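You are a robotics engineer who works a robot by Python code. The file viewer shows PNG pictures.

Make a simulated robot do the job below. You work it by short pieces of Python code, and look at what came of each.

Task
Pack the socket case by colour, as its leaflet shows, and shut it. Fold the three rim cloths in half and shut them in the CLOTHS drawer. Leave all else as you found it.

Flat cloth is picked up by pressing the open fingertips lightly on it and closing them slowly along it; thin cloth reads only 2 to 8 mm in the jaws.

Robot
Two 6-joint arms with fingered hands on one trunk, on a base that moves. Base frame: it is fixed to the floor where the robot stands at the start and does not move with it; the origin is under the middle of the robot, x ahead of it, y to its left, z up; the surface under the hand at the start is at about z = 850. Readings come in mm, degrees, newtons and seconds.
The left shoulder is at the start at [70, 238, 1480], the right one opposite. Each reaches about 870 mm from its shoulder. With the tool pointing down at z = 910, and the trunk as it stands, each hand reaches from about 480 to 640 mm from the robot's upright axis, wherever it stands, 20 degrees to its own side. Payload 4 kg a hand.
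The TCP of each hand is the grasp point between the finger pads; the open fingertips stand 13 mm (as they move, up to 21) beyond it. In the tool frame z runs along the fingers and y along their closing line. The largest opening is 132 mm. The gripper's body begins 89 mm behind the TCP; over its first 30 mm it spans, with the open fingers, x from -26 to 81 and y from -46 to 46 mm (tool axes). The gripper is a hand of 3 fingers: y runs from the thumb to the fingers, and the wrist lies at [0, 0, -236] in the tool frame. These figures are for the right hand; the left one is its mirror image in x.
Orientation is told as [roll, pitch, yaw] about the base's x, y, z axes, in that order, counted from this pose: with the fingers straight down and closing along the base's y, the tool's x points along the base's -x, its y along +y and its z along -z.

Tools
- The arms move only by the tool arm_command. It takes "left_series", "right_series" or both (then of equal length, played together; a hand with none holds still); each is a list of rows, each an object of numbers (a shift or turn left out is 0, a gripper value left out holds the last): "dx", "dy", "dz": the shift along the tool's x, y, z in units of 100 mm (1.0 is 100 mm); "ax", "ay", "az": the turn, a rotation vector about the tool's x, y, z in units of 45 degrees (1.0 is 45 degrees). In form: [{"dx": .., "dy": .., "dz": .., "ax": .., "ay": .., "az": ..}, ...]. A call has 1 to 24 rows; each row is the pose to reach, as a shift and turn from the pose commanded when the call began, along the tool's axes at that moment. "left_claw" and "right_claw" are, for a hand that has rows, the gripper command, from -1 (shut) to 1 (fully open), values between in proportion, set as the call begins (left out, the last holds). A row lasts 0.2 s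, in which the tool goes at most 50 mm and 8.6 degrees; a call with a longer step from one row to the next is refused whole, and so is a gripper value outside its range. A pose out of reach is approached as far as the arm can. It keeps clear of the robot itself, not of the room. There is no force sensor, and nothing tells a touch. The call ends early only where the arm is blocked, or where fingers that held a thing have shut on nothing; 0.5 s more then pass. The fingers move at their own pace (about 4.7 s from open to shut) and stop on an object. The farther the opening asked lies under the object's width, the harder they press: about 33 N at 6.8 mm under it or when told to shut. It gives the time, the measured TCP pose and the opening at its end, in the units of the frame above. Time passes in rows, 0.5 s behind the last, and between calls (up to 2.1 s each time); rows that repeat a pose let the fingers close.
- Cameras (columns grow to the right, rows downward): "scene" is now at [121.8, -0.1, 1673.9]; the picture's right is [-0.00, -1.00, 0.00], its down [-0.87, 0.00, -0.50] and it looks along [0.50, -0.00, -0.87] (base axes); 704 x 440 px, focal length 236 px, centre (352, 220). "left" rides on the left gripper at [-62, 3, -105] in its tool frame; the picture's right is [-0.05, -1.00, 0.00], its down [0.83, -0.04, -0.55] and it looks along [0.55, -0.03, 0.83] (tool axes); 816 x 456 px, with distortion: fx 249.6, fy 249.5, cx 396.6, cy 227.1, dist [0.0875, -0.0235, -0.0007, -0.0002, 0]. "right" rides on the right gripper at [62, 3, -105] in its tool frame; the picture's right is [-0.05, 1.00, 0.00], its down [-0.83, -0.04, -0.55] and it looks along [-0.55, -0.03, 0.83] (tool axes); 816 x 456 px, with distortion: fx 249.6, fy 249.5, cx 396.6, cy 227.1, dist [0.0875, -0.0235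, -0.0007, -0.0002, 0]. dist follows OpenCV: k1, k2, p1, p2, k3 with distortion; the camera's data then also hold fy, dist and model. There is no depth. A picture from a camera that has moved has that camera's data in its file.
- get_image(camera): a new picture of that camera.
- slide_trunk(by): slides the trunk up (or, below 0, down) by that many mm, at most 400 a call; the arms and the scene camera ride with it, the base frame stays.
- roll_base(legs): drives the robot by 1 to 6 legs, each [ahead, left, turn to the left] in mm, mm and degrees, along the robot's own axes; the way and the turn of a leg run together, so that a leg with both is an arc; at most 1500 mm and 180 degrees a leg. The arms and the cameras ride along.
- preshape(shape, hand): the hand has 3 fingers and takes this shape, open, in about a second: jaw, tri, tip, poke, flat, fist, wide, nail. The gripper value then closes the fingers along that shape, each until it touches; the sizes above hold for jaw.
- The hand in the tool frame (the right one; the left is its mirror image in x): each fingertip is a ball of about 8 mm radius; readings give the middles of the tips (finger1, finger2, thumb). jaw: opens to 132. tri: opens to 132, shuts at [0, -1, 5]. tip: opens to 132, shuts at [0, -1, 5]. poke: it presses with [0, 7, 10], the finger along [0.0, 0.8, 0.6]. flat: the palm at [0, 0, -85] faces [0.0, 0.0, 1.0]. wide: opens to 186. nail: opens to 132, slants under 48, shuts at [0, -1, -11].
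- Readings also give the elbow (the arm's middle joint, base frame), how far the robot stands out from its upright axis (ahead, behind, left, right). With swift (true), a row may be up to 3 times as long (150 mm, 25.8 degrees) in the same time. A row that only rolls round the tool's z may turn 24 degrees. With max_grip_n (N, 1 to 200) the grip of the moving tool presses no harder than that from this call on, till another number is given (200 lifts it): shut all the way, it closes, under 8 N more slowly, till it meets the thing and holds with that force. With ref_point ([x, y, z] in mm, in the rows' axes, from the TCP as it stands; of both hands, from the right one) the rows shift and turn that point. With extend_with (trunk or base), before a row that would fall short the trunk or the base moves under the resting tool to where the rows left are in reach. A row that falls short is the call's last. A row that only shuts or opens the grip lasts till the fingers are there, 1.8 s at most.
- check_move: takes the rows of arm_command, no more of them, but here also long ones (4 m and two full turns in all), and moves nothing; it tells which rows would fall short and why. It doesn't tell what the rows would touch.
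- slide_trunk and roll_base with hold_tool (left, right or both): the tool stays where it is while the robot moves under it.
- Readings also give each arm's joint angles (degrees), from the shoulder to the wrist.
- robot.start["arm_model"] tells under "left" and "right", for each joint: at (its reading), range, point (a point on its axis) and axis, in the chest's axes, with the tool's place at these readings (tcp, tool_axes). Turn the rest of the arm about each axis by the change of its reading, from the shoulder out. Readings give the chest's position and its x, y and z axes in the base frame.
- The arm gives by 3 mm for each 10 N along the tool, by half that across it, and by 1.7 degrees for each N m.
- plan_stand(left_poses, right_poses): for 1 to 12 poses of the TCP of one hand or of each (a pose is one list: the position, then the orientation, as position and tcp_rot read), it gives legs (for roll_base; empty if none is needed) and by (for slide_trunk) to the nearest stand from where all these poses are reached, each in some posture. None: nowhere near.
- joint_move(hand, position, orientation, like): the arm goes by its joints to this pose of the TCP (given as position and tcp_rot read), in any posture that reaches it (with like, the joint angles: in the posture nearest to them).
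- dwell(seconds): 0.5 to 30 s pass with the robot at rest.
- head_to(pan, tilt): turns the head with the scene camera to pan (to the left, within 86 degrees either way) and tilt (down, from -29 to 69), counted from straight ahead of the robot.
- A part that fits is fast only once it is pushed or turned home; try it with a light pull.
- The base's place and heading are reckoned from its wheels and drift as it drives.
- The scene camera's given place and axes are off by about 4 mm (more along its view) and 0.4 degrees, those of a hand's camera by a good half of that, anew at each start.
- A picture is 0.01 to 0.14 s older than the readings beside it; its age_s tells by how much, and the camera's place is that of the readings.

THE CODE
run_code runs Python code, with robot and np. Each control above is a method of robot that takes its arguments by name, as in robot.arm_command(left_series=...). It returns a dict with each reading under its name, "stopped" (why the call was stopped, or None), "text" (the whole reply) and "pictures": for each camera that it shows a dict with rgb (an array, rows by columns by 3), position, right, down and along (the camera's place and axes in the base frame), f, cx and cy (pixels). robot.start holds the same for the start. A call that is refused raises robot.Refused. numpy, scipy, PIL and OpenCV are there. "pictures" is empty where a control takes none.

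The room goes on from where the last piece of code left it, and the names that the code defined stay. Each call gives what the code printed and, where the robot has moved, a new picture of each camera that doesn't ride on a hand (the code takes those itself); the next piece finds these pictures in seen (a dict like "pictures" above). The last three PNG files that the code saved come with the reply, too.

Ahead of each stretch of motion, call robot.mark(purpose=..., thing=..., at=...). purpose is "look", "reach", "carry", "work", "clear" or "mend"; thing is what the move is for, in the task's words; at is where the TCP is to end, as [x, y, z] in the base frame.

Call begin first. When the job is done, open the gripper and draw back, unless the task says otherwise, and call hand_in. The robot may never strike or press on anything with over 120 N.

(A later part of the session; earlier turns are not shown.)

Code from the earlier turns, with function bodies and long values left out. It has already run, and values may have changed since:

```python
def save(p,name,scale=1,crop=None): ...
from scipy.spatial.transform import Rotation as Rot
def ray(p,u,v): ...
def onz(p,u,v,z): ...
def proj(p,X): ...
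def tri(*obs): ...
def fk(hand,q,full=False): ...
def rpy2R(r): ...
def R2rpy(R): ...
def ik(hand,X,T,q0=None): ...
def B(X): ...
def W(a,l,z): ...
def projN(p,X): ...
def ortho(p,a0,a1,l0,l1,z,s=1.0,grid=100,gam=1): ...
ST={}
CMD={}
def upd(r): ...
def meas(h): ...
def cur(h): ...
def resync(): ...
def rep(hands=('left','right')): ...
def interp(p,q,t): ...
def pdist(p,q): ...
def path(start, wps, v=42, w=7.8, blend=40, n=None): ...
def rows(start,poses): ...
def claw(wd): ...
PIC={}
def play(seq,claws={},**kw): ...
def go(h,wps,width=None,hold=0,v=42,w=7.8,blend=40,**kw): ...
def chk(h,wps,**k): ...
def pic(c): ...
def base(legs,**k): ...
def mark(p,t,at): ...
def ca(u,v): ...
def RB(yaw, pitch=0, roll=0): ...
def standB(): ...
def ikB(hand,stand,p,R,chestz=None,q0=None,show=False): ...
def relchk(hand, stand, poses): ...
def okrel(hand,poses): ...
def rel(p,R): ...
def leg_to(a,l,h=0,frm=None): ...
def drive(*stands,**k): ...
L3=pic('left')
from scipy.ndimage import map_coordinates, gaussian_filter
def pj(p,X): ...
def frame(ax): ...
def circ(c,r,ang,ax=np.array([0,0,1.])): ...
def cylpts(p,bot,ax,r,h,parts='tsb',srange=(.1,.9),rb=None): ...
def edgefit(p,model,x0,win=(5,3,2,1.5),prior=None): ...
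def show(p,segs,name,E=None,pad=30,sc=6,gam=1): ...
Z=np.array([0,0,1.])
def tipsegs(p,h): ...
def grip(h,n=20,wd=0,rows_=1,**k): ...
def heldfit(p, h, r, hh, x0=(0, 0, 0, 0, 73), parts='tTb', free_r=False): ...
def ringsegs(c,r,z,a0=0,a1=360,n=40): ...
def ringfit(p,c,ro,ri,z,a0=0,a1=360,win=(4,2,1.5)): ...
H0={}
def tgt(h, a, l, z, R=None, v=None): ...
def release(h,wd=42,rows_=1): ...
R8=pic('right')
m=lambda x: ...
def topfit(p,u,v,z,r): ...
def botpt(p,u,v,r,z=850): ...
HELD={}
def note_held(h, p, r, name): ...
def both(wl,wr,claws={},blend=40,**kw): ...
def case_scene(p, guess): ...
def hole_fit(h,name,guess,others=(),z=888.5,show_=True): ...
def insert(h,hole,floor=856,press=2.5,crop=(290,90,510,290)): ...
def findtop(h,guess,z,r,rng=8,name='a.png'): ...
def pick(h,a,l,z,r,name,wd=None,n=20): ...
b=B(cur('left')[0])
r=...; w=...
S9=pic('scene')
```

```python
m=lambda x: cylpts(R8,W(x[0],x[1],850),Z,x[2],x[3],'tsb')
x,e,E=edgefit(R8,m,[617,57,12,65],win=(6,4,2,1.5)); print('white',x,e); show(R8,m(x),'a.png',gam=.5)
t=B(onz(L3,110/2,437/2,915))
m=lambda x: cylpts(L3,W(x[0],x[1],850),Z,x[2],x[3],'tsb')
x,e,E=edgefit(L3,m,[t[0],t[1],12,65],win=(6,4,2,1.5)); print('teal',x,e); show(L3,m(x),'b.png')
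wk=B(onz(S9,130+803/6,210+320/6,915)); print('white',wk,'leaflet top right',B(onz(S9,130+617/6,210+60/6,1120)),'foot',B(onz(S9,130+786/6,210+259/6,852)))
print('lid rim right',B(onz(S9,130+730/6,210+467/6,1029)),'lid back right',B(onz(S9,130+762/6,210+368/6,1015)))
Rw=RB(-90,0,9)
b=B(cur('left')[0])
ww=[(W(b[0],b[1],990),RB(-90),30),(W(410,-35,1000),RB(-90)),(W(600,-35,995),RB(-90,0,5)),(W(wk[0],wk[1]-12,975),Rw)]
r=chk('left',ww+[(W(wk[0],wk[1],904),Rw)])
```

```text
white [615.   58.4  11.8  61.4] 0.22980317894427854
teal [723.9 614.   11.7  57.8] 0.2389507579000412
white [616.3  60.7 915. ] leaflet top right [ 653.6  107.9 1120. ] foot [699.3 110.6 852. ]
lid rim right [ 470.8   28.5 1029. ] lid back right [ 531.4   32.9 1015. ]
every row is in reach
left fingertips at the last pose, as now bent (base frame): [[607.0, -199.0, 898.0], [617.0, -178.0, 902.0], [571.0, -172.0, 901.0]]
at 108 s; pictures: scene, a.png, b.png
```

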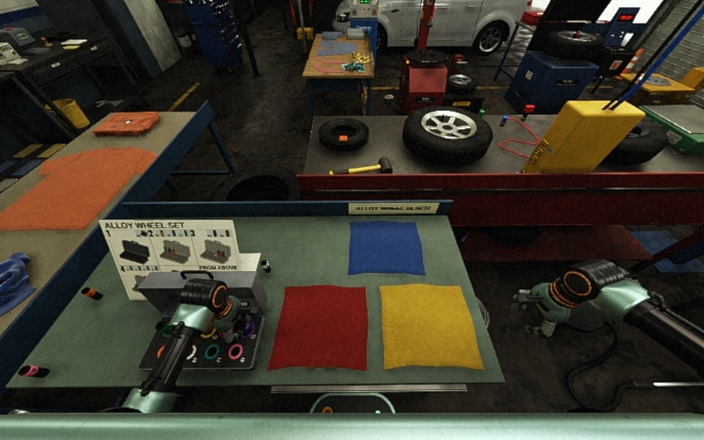

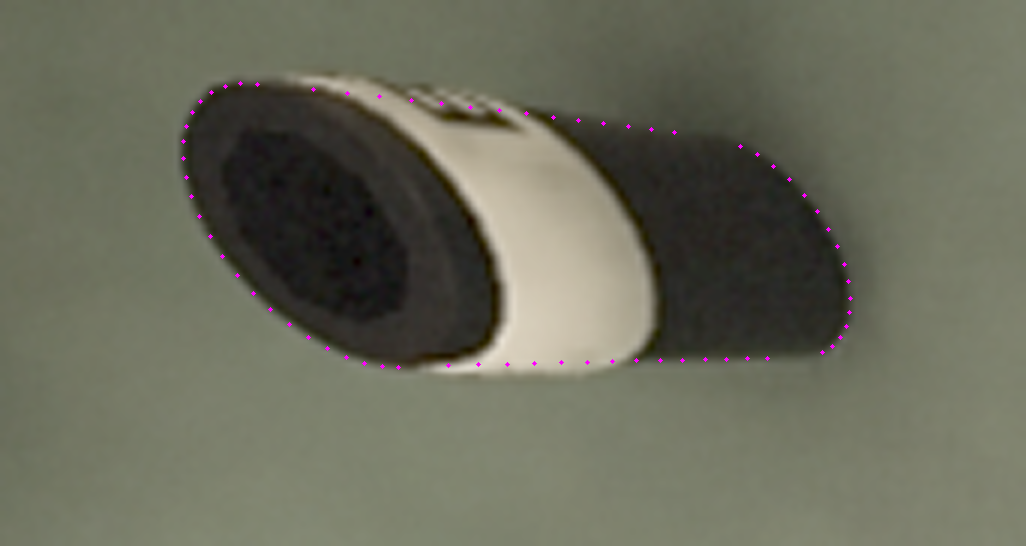

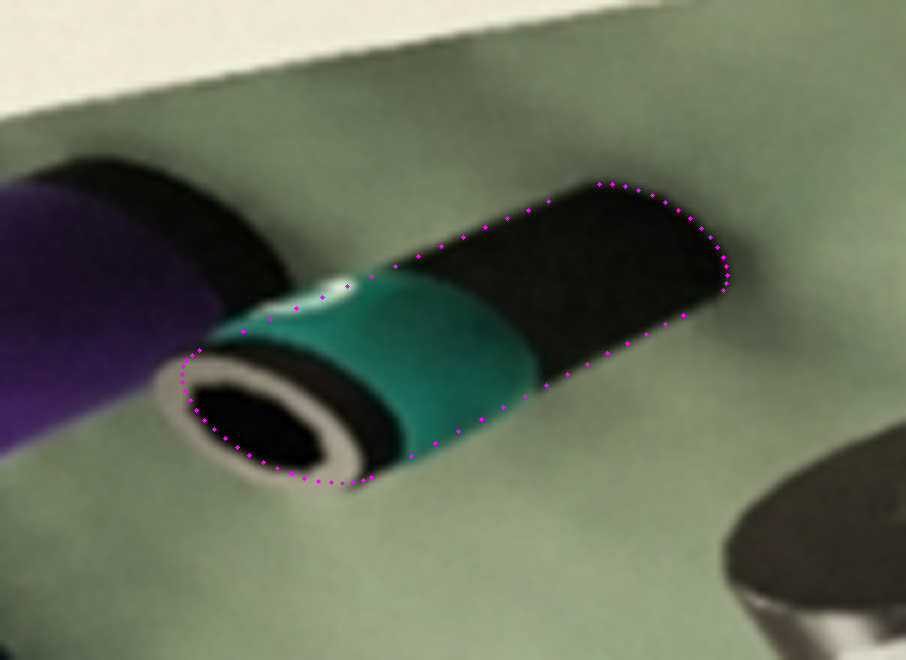

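```python
mark("clear","purple socket 22",W(410,-35,1000))
release('left',48,3)
Rw=RB(-90,0,6)
mark("reach","white key B",W(617,55,965))
ww=[(W(b[0],b[1],990),RB(-90),30),(W(410,-32,1000),RB(-90)),(W(605,-32,990),RB(-90,0,4)),(W(617,55,965),Rw,30)]
go('left',ww,blend=35); rep(['left'])
x=findtop('left',(617,63),911.5,12.2,rng=10); save(PIC['left'],'l.png',2)
```

```text
off left dB [-0.3 -2.   0.9] ang 0.4
off left dB [-0.4 -2.5  1.4] ang 0.1
t 112.4 stopped None base [-54.3, -263.2, -22.1] chest z 1479.5
  left B [616.6  52.5 966.4] rot [0.0, 5.9, -112.5] w 48.2 q [28.3, 6.6, 0.0, 64.9, 0.0, -92.9, -3.3]
top [621.4  62.3  12.3] 0.6 TCP [616.6  52.5 966.4]
at 112 s; pictures: scene, a.png, l.png
```

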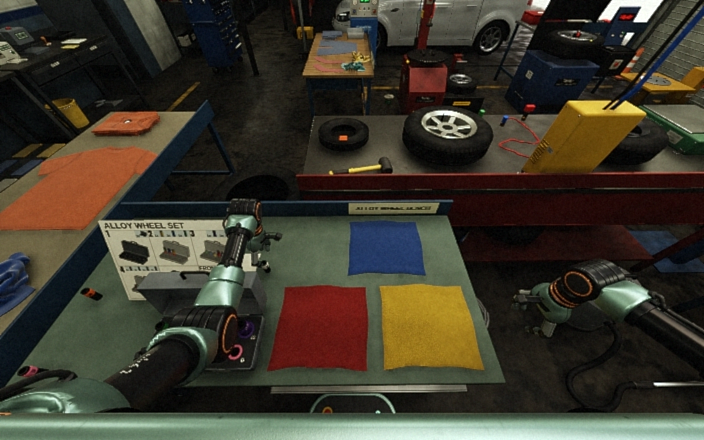

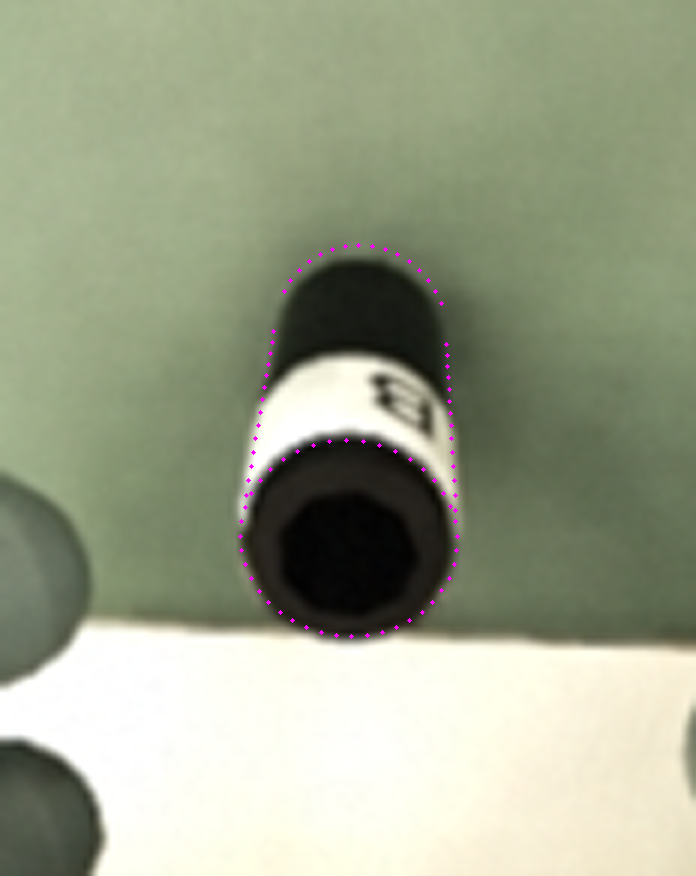

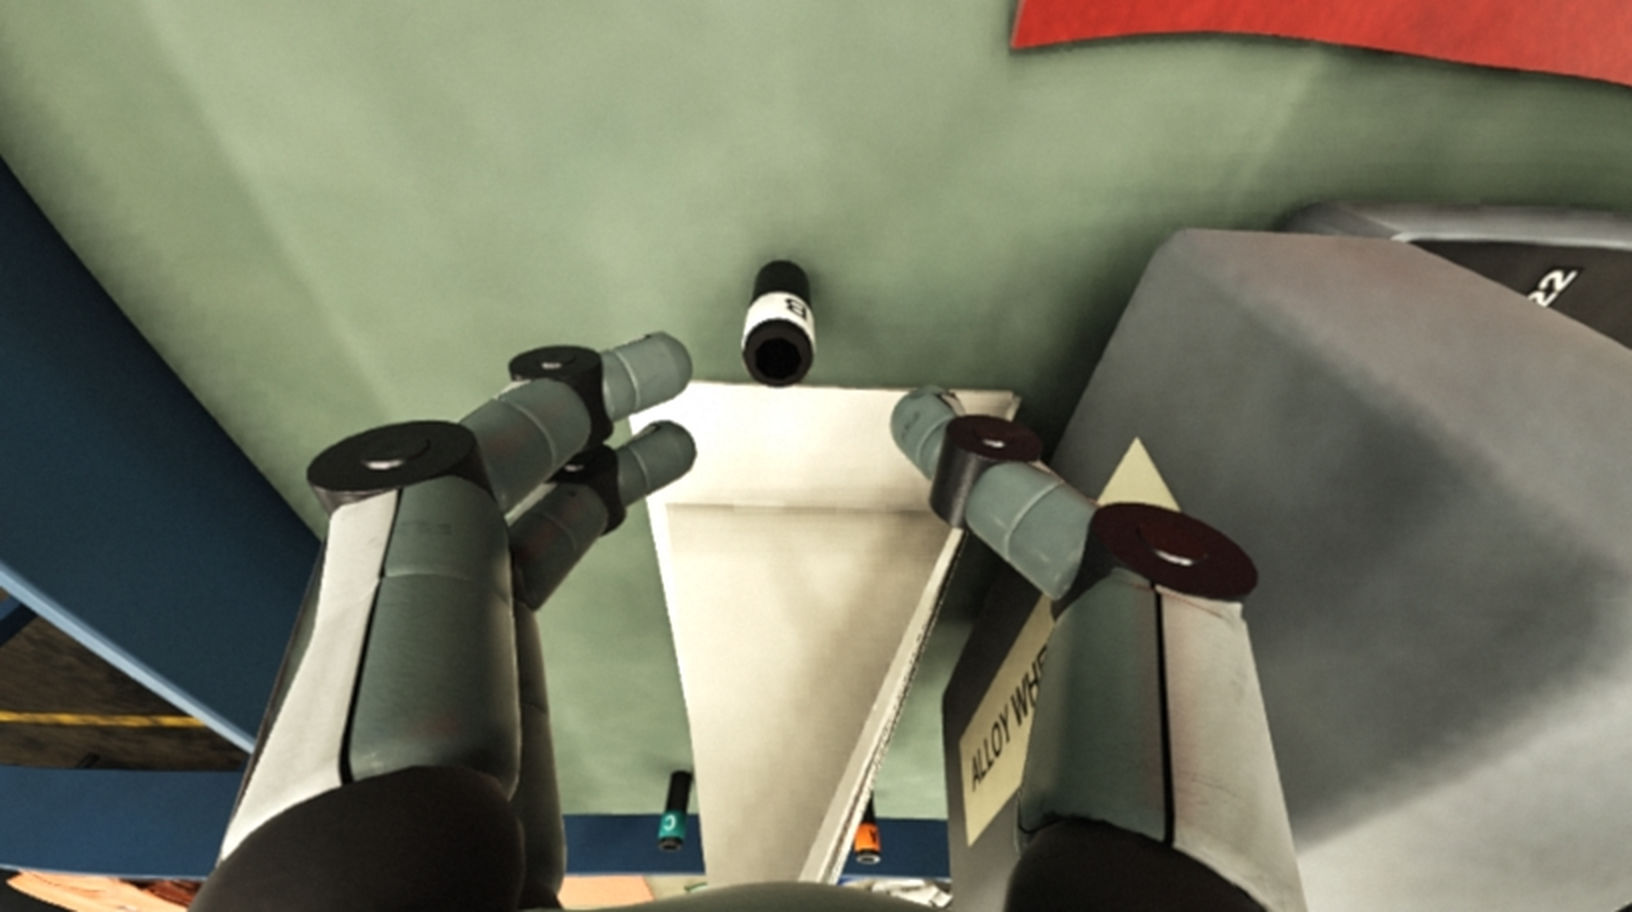

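```python
def note_held(h,p,r,name,hh=85):
    Tp,TR=meas(h); im=np.sqrt(np.asarray(p['rgb']).astype(float).sum(2))*10; t=B(Tp); best=None
    f=lambda Q:map_coordinates(im,[Q[:,1]-.5,Q[:,0]-.5],order=1)
    for da in np.arange(-4,4.1,.25):
        for dl in np.arange(-4,4.1,.25):
            c=W(t[0]+da,t[1]+dl,850); s=pj(p,cylpts(p,c,Z,r,hh,'b')[0]); N=s-pj(p,c)[0]; N/=np.linalg.norm(N,axis=1)[:,None]
            g=np.mean(f(s+N*.8)-f(s-N*.8))
            if best is None or g>best[0]: best=(g,c)
    HELD[h]=TR.T@(best[1]-Tp); print(name,'bottom in tool',HELD[h],'score',round(best[0]))
    return cylpts(p,best[1],Z,r,hh,'tTb')
def pickk(h,a,l,z,name,wd=None,n=20):
    go(h,[tgt(h,a,l,z+28,v=22),tgt(h,a,l,z,v=14)],blend=8,width=wd)
    grip(h,n); rep([h]); p=pic(h); s=note_held(h,p,11.8,name,61); show(p,s,'b.png',pad=40,sc=6,gam=.6 if h=='right' else 1)
pickk('left',620.3,62.8,901.5,'white')
```

```text
off left dB [-0.2 -2.5  1.1] ang 0.2
off left dB [-0.3 -2.2  1.1] ang 0.1
grip 18.4 [[-11.3, 17.2, 5.4], [11.9, 19.7, 5.6], [0.5, -13.6, 3.1]] t 115.9
t 115.9 stopped None base [-54.3, -263.2, -22.1] chest z 1479.5
  left B [620.4  63.1 902.6] rot [0.0, 5.9, -112.5] w 18.4 q [32.0, 6.8, 0.0, 47.3, -0.1, -79.0, -3.8]
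white bottom in tool [-3.9  2.7 52.5] score 56
at 116 s; pictures: scene, b.png
```

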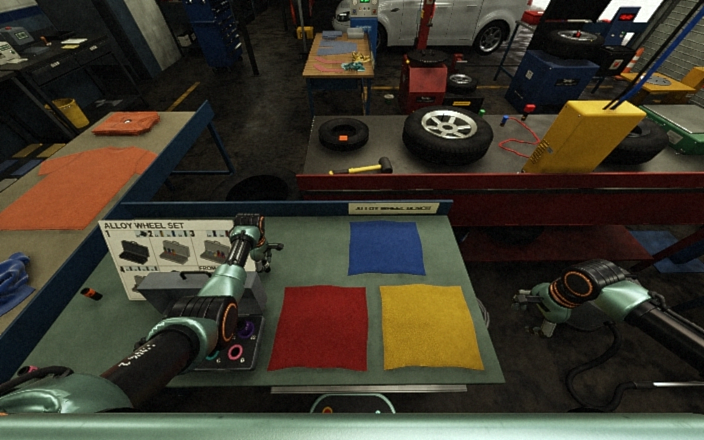

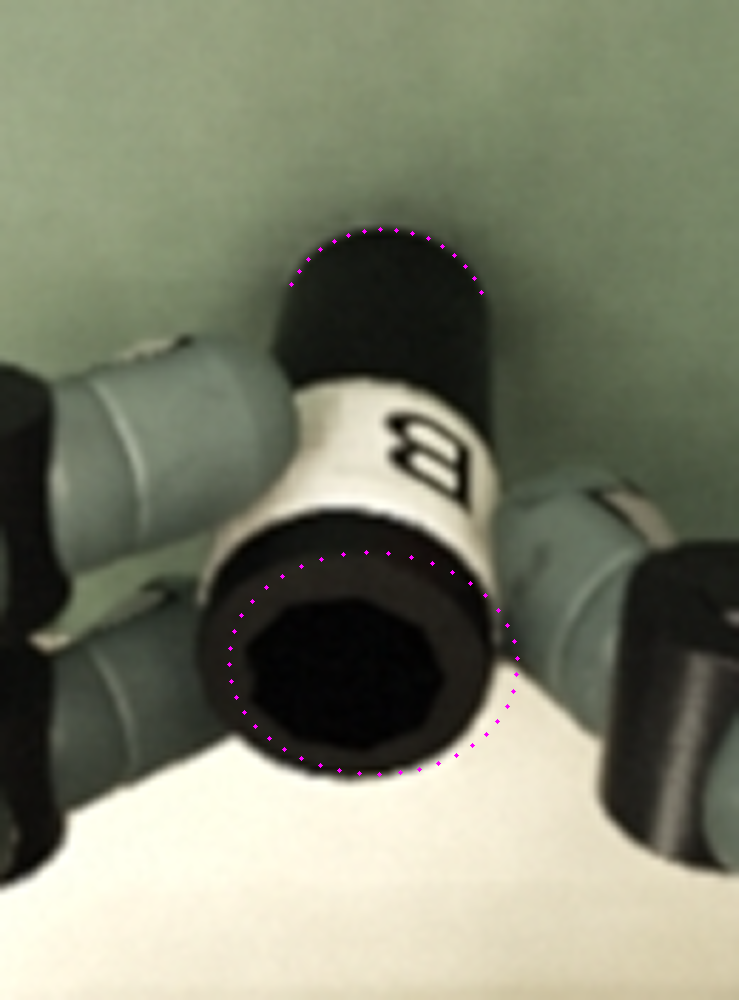

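```python
AX={}
def key_axis(h,p,u,v,hh=61.5):
    Tp,TR=meas(h); top=onz(p,u,v,850+hh); ax=TR.T@(top-(Tp+TR@HELD[h])); AX[h]=ax/np.linalg.norm(ax); print('top-bottom',B(TR@ax))
def key_top(h,p,hh=61.5):
    # far rim of the top face, near the hand's axis
    Tp,TR=meas(h); bot=Tp+TR@HELD[h]; im=np.sqrt(np.asarray(p['rgb']).astype(float))*16; best=None
    f=lambda Q:np.stack([map_coordinates(im[...,c],[Q[:,1]-.5,Q[:,0]-.5],order=1) for c in range(3)],-1)
    for da in np.arange(-4,4.1,.25):
        for dl in np.arange(-4,4.1,.25):
            c=bot+W(da,dl,0); s=pj(p,cylpts(p,c,Z,11.8,hh,'t')[0]); N=s-pj(p,c+Z*hh)[0]; N/=np.linalg.norm(N,axis=1)[:,None]
            g=np.mean(np.minimum(np.linalg.norm(f(s+N*.8)-f(s-N*.8),axis=1),60))
            if best is None or g>best[0]: best=(g,c+Z*hh)
    ax=TR.T@(best[1]-bot); AX[h]=ax/np.linalg.norm(ax); print('top-bottom',B(TR@ax)); return cylpts(p,bot,TR@AX[h],11.8,hh,'tTb')
def upright(h,R):
    a=R@AX[h]; v=np.cross(a,Z); return Rot.from_rotvec(v/np.linalg.norm(v)*np.arcsin(np.linalg.norm(v))).as_matrix()@R
s=key_top('left',PIC['left']); show(PIC['left'],s,'b.png',pad=40)
Ri=upright('left',Rot.from_euler('z',90,degrees=True).as_matrix()@Rw); print(R2rpy(Ri))
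g=np.array([-12.6,16.]); c=H0['white'][:2]+g; hov=W(c[0],c[1],905)-Ri@HELD['left']; print(B(hov))
ww=[(W(620,58,950),Rw,25),(W(612,-32,975),Rw),(W(385,-32,990),Rot.from_euler('z',15,degrees=True).as_matrix()@Rw),(W(325,70,985),Rot.from_euler('z',55,degrees=True).as_matrix()@Rw),(hov+Z*15,Ri),(hov,Ri,15)]
r=chk('left',ww+[(hov-Z*50,Ri)])
```

```text
top-bottom [ 2.5  0.3 61.5]
[  2.3   6.1 -22.2]
[330.7 223.3 957.4]
every row is in reach
left fingertips at the last pose, as now bent (base frame): [[406.0, 90.0, 903.0], [385.0, 101.0, 905.0], [384.0, 66.0, 905.0]]
at 116 s; pictures: scene, b.png
```

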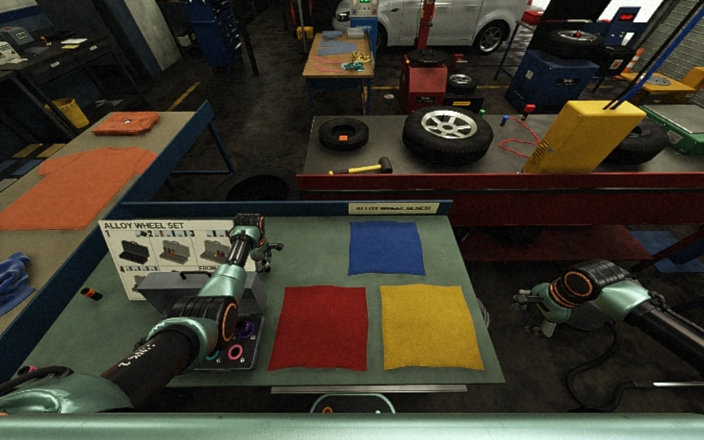

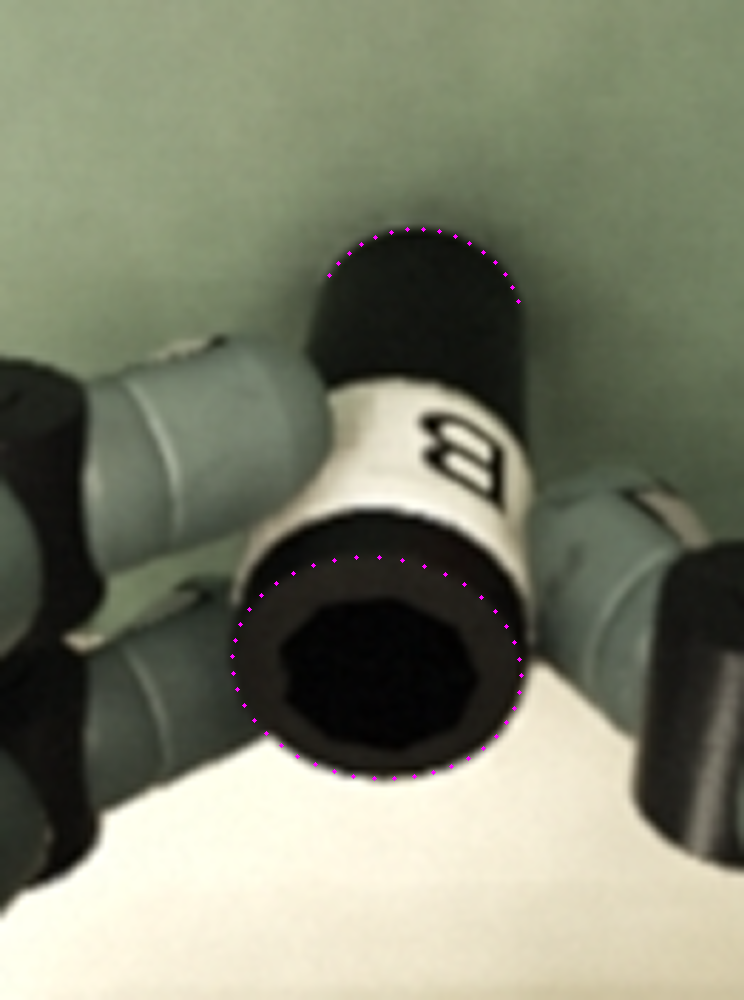

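```python
def hole_fitk(h,name,guess,others=(),z=888.5):
    p=pic(h); cam=B(p['position']); c=H0[name][:2]+guess
    a=np.degrees(np.arctan2(cam[1]-c[1],cam[0]-c[0]))
    x,e,segs=ringfit(p,c,H0[name][2],13.8,z,a-75,a+75); print(name,x,round(e,2),'shift',x[:2]-H0[name][:2]); out=x
    for n in others:
        x,e,s=ringfit(p,H0[n][:2]+guess,H0[n][2],13.8,z); segs+=s; print(n,x,round(e,2),'shift',x[:2]-H0[n][:2])
    Tp,TR=meas(h); bot=Tp+TR@HELD[h]; print('key bottom',B(bot),'axis',B(TR@AX[h])*61)
    show(p,segs+cylpts(p,bot,TR@AX[h],11.8,61.5,'tTb'),'a.png',gam=.6,pad=25); return out
mark("carry","white key B",hov-Z*49)
go('left',ww,blend=30); rep(['left'])
x=hole_fitk('left','white',g,['teal'])
```

```text
off left dB [-1.4 -2.7  1.4] ang 0.1
t 121.2 stopped None base [-54.3, -263.2, -22.1] chest z 1479.5
  left B [329.4 220.7 958.8] rot [2.3, 6.0, -22.2] w 18.0 q [-29.4, 60.6, 0.0, 104.0, 54.0, -74.4, 103.3]
white [329.7 223.8  20.5  13.8] 0.11 shift [-11.9  11.6]
teal [329.4 155.5  17.4  16.4] 0.66 shift [-12.6  15.4]
key bottom [327.8 225.5 906.4] axis [-0.1  0.  61. ]
at 121 s; pictures: scene, a.png
```

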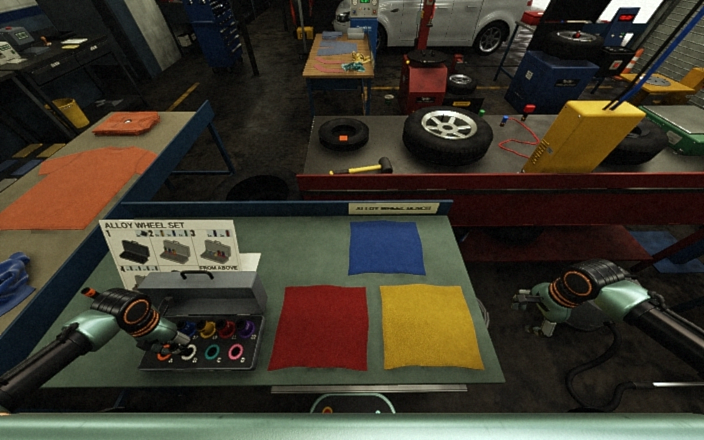

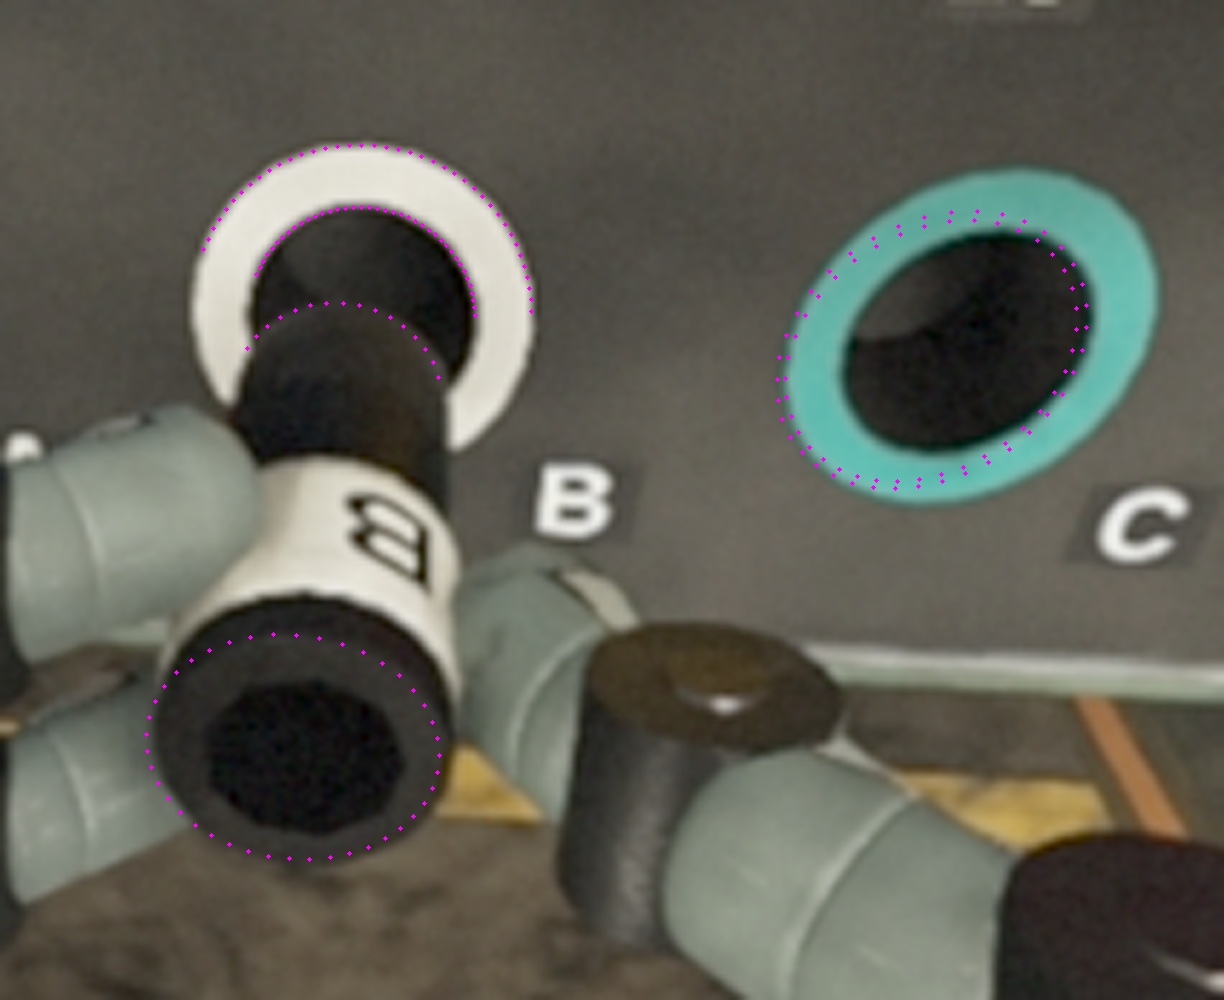

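```python
p=PIC['left']; x,e,s=ringfit(p,H0['teal'][:2]+[-11.9,11.6],20.5,13.8,888.5); print(x,e)
show(p,s+[ringsegs(x,13.8,856,n=60)],'a.png',gam=.5,pad=10,sc=10)
```

```text
[330.9 151.6  20.4  13.9] 0.12646564569046376
at 121 s; pictures: a.png
```

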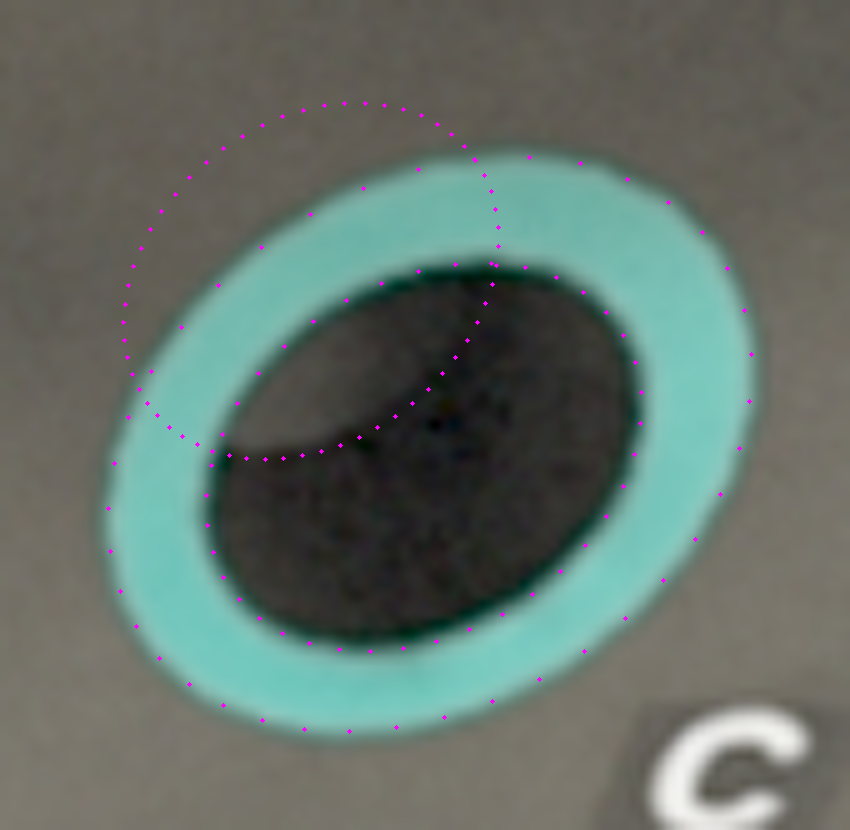

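```python
mark("work","white key B",W(331,219,907))
insert('left',(329.7,224.3),press=2)
st=(62,68,0)
relchk('left',st,[((515,640,975),RB(0)),((515,640,901),RB(0)),((515,640,975),RB(0)),((331,290,975),RB(0)),((331,290,906),RB(0))])
for p_ in [(515,640,901),(515,640,975),(331,290,975)]: ikB('left',st,p_,RB(0),show=True)
```

```text
off left dB [-0.7 -3.2  2.3] ang 0.1
t 123.2 stopped None base [-54.3, -263.2, -22.1] chest z 1479.6
  left B [331.9 218.9 908.8] rot [2.3, 6.0, -22.2] w 17.6 q [-22.6, 47.2, 0.0, 95.0, 43.8, -76.9, 94.3]
bottom z [330.3 223.8 856.4]
every row is in reach
left fingertips at the last pose, as now bent (base frame): [[294.0, -151.0, 902.0], [273.0, -139.0, 902.0], [272.0, -174.0, 903.0]]
left [515. 640. 901.] q [ 22.6  35.8   0.   42.9  34.3 -73.4  63.5] err 0.0 elbow [ 258.5  493.1 1251.5] wrist [ 515.   640.  1137.4]
left [515. 640. 975.] q [ 16.1  42.5   0.   62.1  40.7 -85.   71.5] err 0.0 elbow [ 225.1  522.3 1261.3] wrist [ 515.   640.  1211.4]
left [331. 290. 975.] q [ -26.4   -5.9    0.   127.4   -5.4 -100.9   86.3] err 0.0 elbow [  16.1  272.7 1181.1] wrist [ 330.9  290.  1211.4]
at 123 s; pictures: scene, a.png
```

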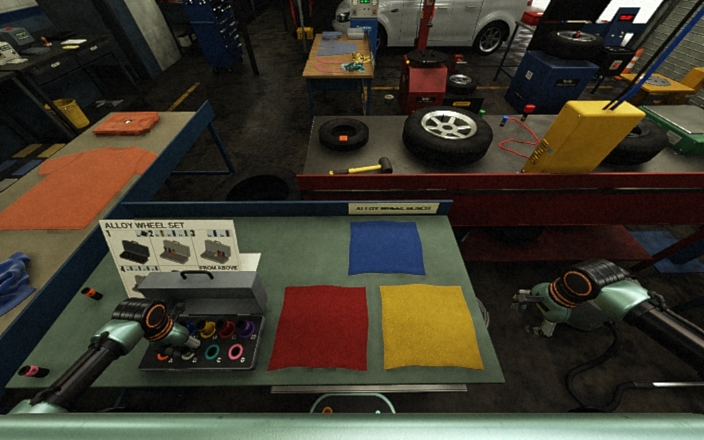

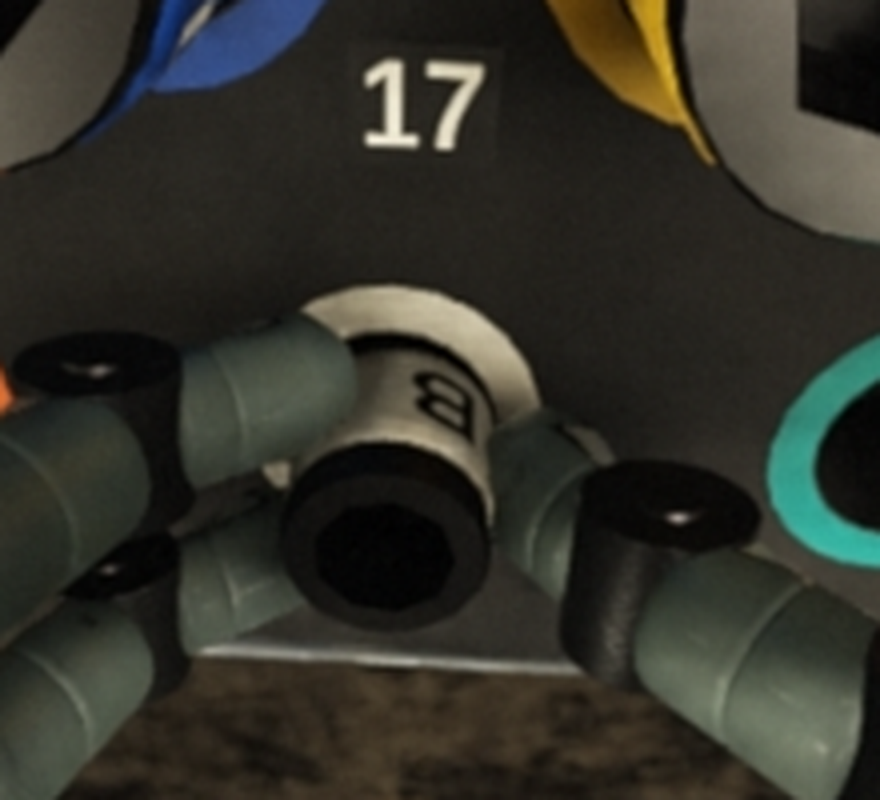

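```python
mark("clear","white key B",W(335,235,975))
release('left',38,3); p,R=cur('left')
go('left',[(p+Z*45,R,25),(W(335,235,978),RB(0))],blend=15)
mark("reach","orange key A",W(515,640,960))
drive((62,72,0)); rep(['left'])
S10=pic('scene'); sh=case_scene(S10,np.array([-8.,5])); print(sh)
o=np.array([515.5,638])+sh-[-11,3]
go('left',[(W(o[0],o[1],960),RB(0))],width=48); rep(['left'])
x=findtop('left',o,911.5,11.9,rng=12)
```

```text
off left dB [-0.5 -3.2  1. ] ang 0.1
off left dB [-0.5 -4.8 -0.3] ang 0.4
stand [62.  68.6  0.1] None
t 128.2 stopped None base [83.5, 39.8, -22.3] chest z 1479.3
  left B [348.8 566.1 978.9] rot [0.3, 0.3, -22.5] w 38.5 q [-49.6, 88.1, 0.0, 106.9, 69.5, -44.0, 114.7]
[-11.   7.]
off left dB [-0.2  1.7 -1.4] ang 0.6
t 129.9 stopped None base [83.7, 40.2, -22.3] chest z 1479.3
  left B [515.3 643.7 958.6] rot [-0.4, 0.3, -22.7] w 47.9 q [15.7, 41.7, 0.0, 60.1, 40.6, -83.3, 70.2]
top [514.4 644.3  12.3] 0.39 TCP [515.3 643.7 958.6]
at 130 s; pictures: scene, a.png
```

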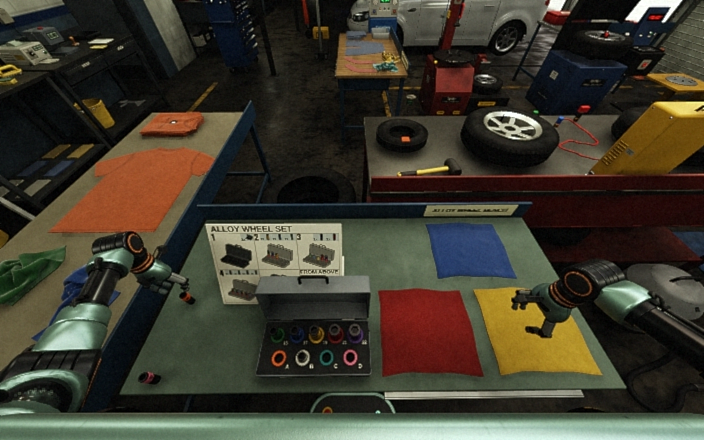

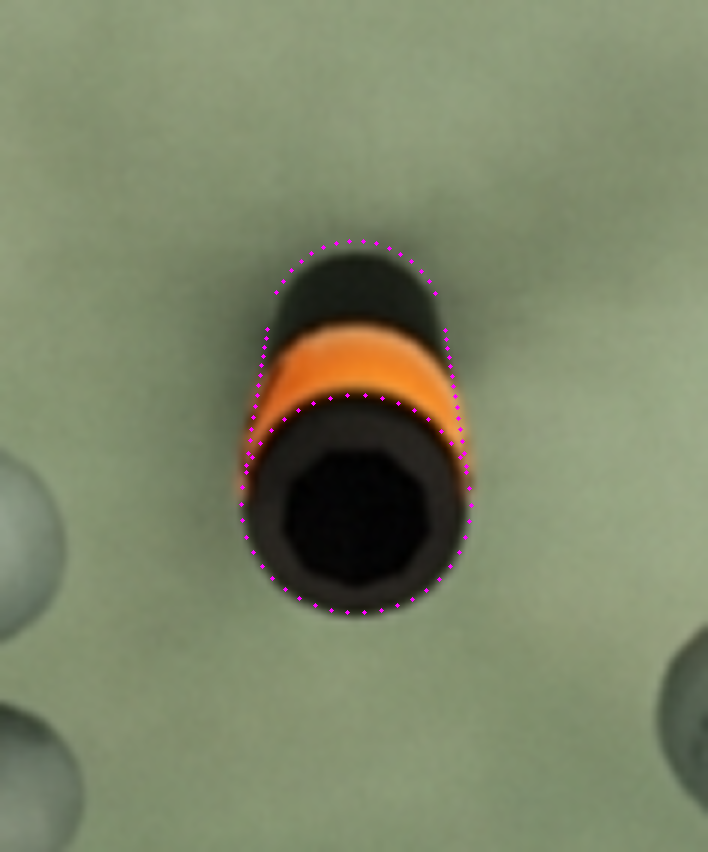

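```python
pickk('left',513.6,641.9,902,'orange')
s=key_top('left',PIC['left']); show(PIC['left'],s,'b.png',pad=40)
if 12<ST['left_grip_width']<24:
    Ri=upright('left',RB(0)); g=sh+[-.5,-1]; c=H0['orange'][:2]+g; hov=W(c[0],c[1],905)-Ri@HELD['left']
    mark("carry","orange key A",hov-Z*49)
    ww=[(W(512,641,965),RB(0),28),(W(350,440,980),Ri),(hov+Z*14,Ri),(hov,Ri,15)]
    r=chk('left',ww+[(hov-Z*50,Ri)])
    if 'fall short' not in r['text']:
        go('left',ww,blend=30); rep(['left'])
        x=hole_fitk('left','orange',g)
```

```text
off left dB [-0.2  1.8 -1. ] ang 0.4
off left dB [-0.4  1.8 -1. ] ang 0.3
grip 16.9 [[-12.8, 16.7, 4.9], [11.8, 18.2, 5.4], [-0.1, -14.3, 3.3]] t 133.3
t 133.3 stopped None base [83.7, 40.3, -22.3] chest z 1479.3
  left B [513.4 642.  901. ] rot [-0.2, 0.1, -22.6] w 16.9 q [20.1, 36.5, 0.0, 46.4, 35.7, -74.3, 64.5]
orange bottom in tool [-0.1  2.4 51. ] score 49
top-bottom [-0.8  2.  61.5]
every row is in reach
left fingertips at the last pose, as now bent (base frame): [[432.0, 151.0, 901.0], [411.0, 162.0, 901.0], [410.0, 127.0, 902.0]]
off left dB [-0.6  5.   8.8] ang 0.2
t 136.5 stopped None base [83.7, 40.3, -22.3] chest z 1479.3
  left B [329.7 291.2 964.7] rot [1.5, 0.9, -22.5] w 16.6 q [-27.0, -8.7, 0.0, 125.9, -9.3, -99.3, 84.5]
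orange [329.3 288.9  20.4  13.8] 0.1 shift [-11.9   4.8]
key bottom [329.  295.  913.8] axis [ 0.1  0.2 61. ]
at 136 s; pictures: scene, b.png, a.png
```

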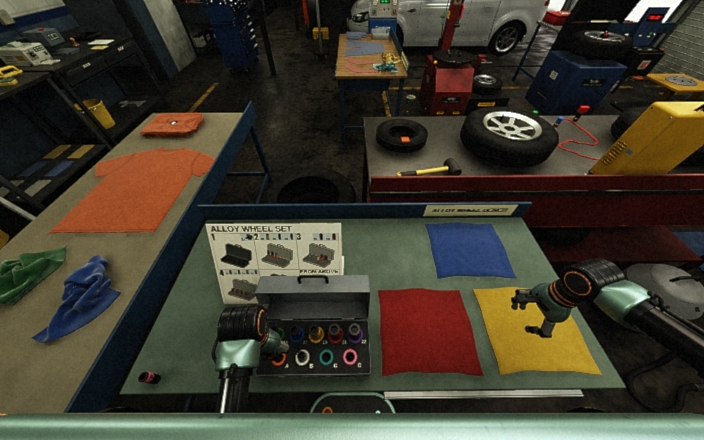

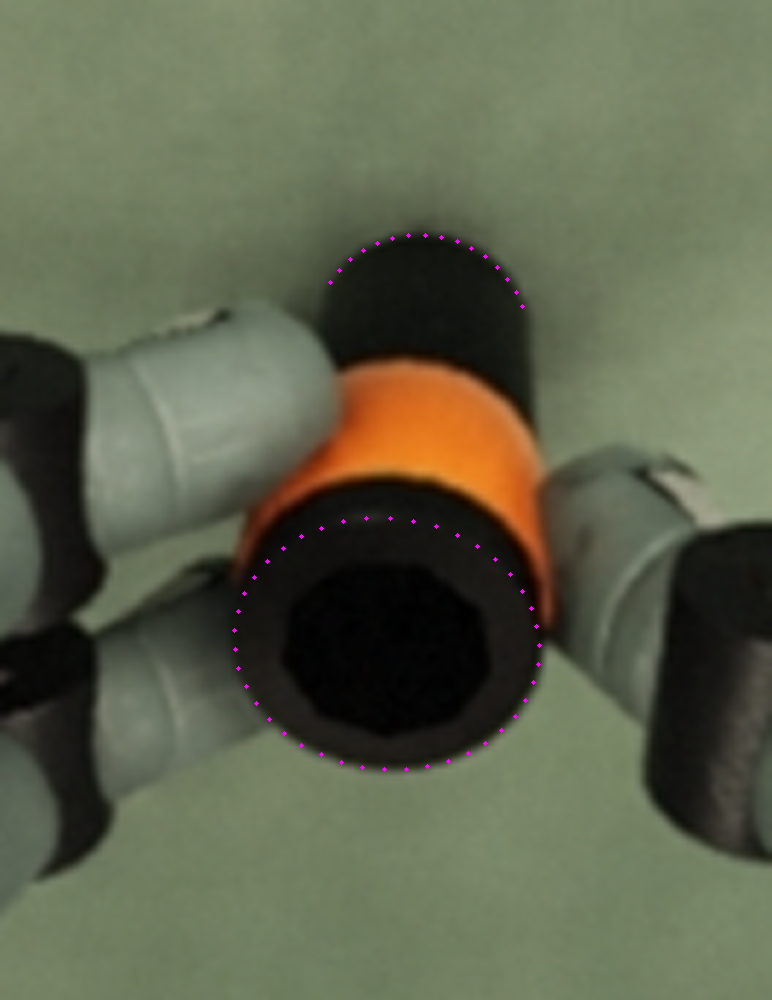

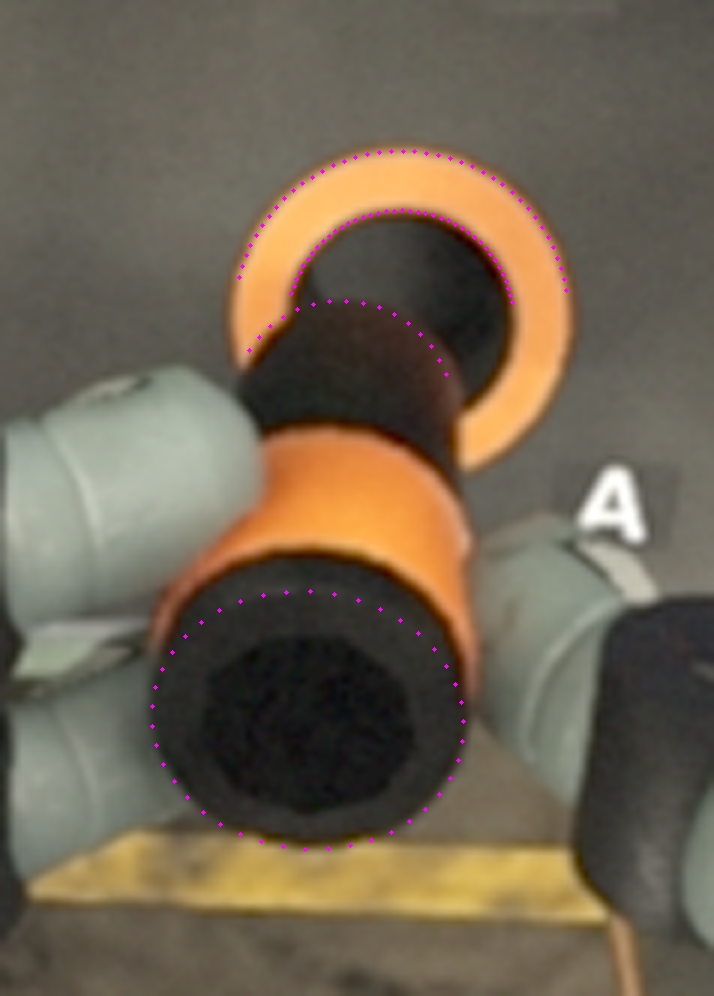

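```python
print({k:v for k,v in ST.items() if k not in robot.start})
resync()
p,R=cur('left'); b=B(p)
for L_ in (291,288,285.5,283):
    r=robot.check_move(left_series=rows(cur('left'),[(W(330,L_,z),R) for z in (955,945,935,925,915,905)])); print(L_,r['text'][:330])
```

```text
{"right joints allow a turn about the tool's z of": [150.0, -180.0], "left joints allow a turn about the tool's z of": [250.0, -80.0], 'left hand out of reach, approached as far as the arm can': "row 13 (row 13: the arm would meet the robot's body; short by 3.0 mm and 0.0 degrees)"}
291 every row is in reach
left fingertips at the last pose, as now bent (base frame): [[434.0, 154.0, 900.0], [412.0, 164.0, 900.0], [411.0, 130.0, 901.0]]
288 every row is in reach
left fingertips at the last pose, as now bent (base frame): [[433.0, 151.0, 900.0], [411.0, 161.0, 900.0], [410.0, 127.0, 901.0]]
285.5 left hand would fall short: row 1, 2 (row 1: the arm would meet the robot's body; short by 8.0 mm and 0.0 degrees; another posture of the arm reaches the last pose; with extend_with the robot looks for a place from which the rows are in reach)
left fingertips at the last pose, as now bent (base frame): [[432.0, 149.0, 900.0], [4
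283 left hand would fall short: row 1, 2, 3, 4 (row 1: the arm would meet the robot's body; short by 10.0 mm and 0.0 degrees; another posture of the arm reaches the last pose; with extend_with the robot looks for a place from which the rows are in reach)
left fingertips at the last pose, as now bent (base frame): [[431.0, 146.0, 900
at 136 s; pictures: scene
```

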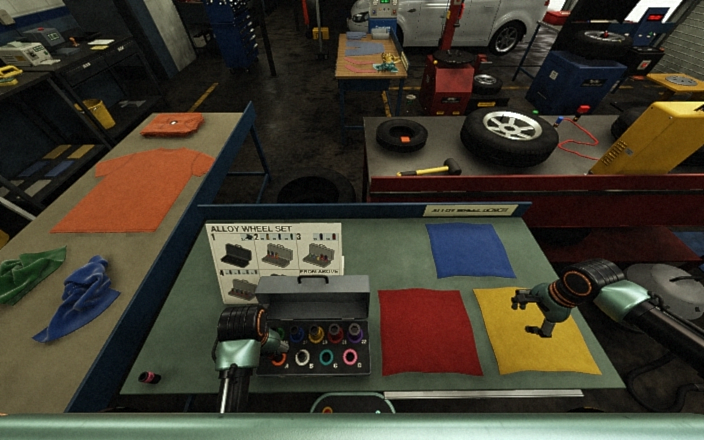

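```python
def play(seq,claws={},**kw):
    n=max(len(s) for s in seq.values())
    seq={h:list(s)+[s[-1]]*(n-len(s)) for h,s in seq.items()}
    nch=int(np.ceil(n/24)); sz=int(np.ceil(n/nch))
    for i in range(0,n,sz):
        a=dict(kw)
        for h,s in seq.items():
            a[h+'_series']=rows(cur(h),s[i:i+sz])
            if h in claws and i==0: a[h+'_claw']=claws[h]
        r=upd(robot.arm_command(**a))
        for h,s in seq.items(): CMD[h]=s[i:i+sz][-1]
        sh_=[k+': '+str(v) for k,v in r.items() if 'out of reach' in k]
        if r['stopped'] or sh_:
            print('STOPPED',r['stopped'],sh_); resync(); raise RuntimeError('stopped')
    for h in seq:
        e=pdist(CMD[h],meas(h))
        if e[0]>2.5 or e[1]>1: print('off',h,'dB',B(meas(h)[0]-CMD[h][0]),'ang %.1f'%e[1])
    return r
Ri=RB(0,-.8,0.2); t=B(W(329.3,289.4,897)-Ri@HELD['left']); print(t)
ww=[(W(t[0],t[1],950),Ri,8),(W(t[0],t[1],944),Ri,6)]
r=chk('left',ww+[(W(t[0],t[1],905),Ri)],blend=2)
if 'fall short' not in r['text']:
    mark("work","orange key A",W(t[0],t[1],906))
    go('left',ww,blend=2); rep(['left']); x=hole_fitk('left','orange',g)
```

```text
[329.9 286.8 948. ]
every row is in reach
left fingertips at the last pose, as now bent (base frame): [[432.0, 150.0, 899.0], [411.0, 160.0, 900.0], [410.0, 126.0, 901.0]]
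t 137.6 stopped None base [83.6, 40.3, -22.3] chest z 1479.3
  left B [330.7 285.9 943.8] rot [0.4, 0.6, -22.5] w 16.6 q [-27.1, -7.8, 0.0, 122.2, -7.3, -95.4, 85.7]
orange [328.9 288.8  20.6  14. ] 0.12 shift [-12.3   4.6]
key bottom [330.3 288.7 892.8] axis [-0.2  1.3 61. ]
at 138 s; pictures: scene, a.png
```

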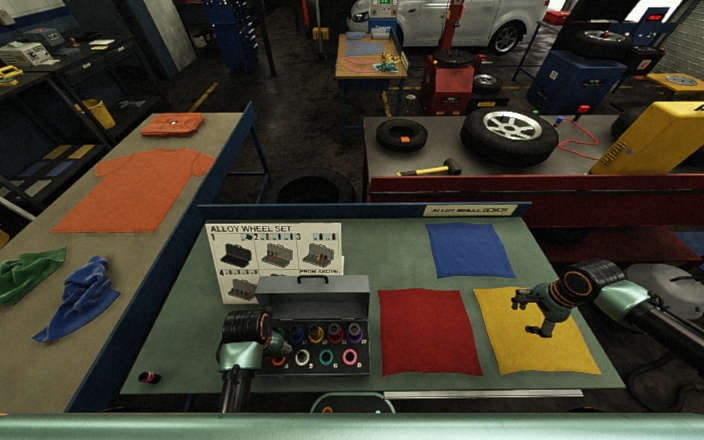

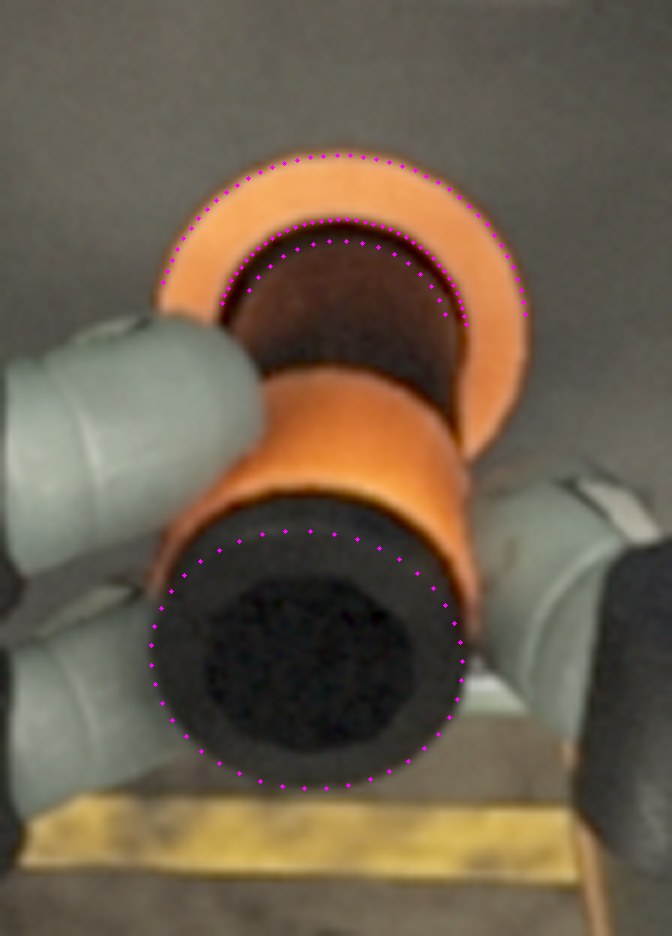

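```python
go('left',[tgt('left',329.3,286.5,942,v=3),tgt('left',329.3,286.5,932,v=6),tgt('left',329.3,286.5,905,v=9)],blend=1)
rep(['left']); print('bottom',B(meas('left')[0]+meas('left')[1]@HELD['left']))
save(pic('left'),'a.png',4,(290,90,510,290))
```

```text
off left dB [ 0.7 -1.9  3. ] ang 0.5
t 139.4 stopped None base [83.6, 40.3, -22.3] chest z 1479.4
  left B [329.2 285.5 908. ] rot [0.4, 0.4, -22.5] w 16.6 q [-27.0, -6.6, 0.0, 115.6, -6.2, -88.9, 87.1]
bottom [329.  288.3 857. ]
at 139 s; pictures: scene, a.png
```

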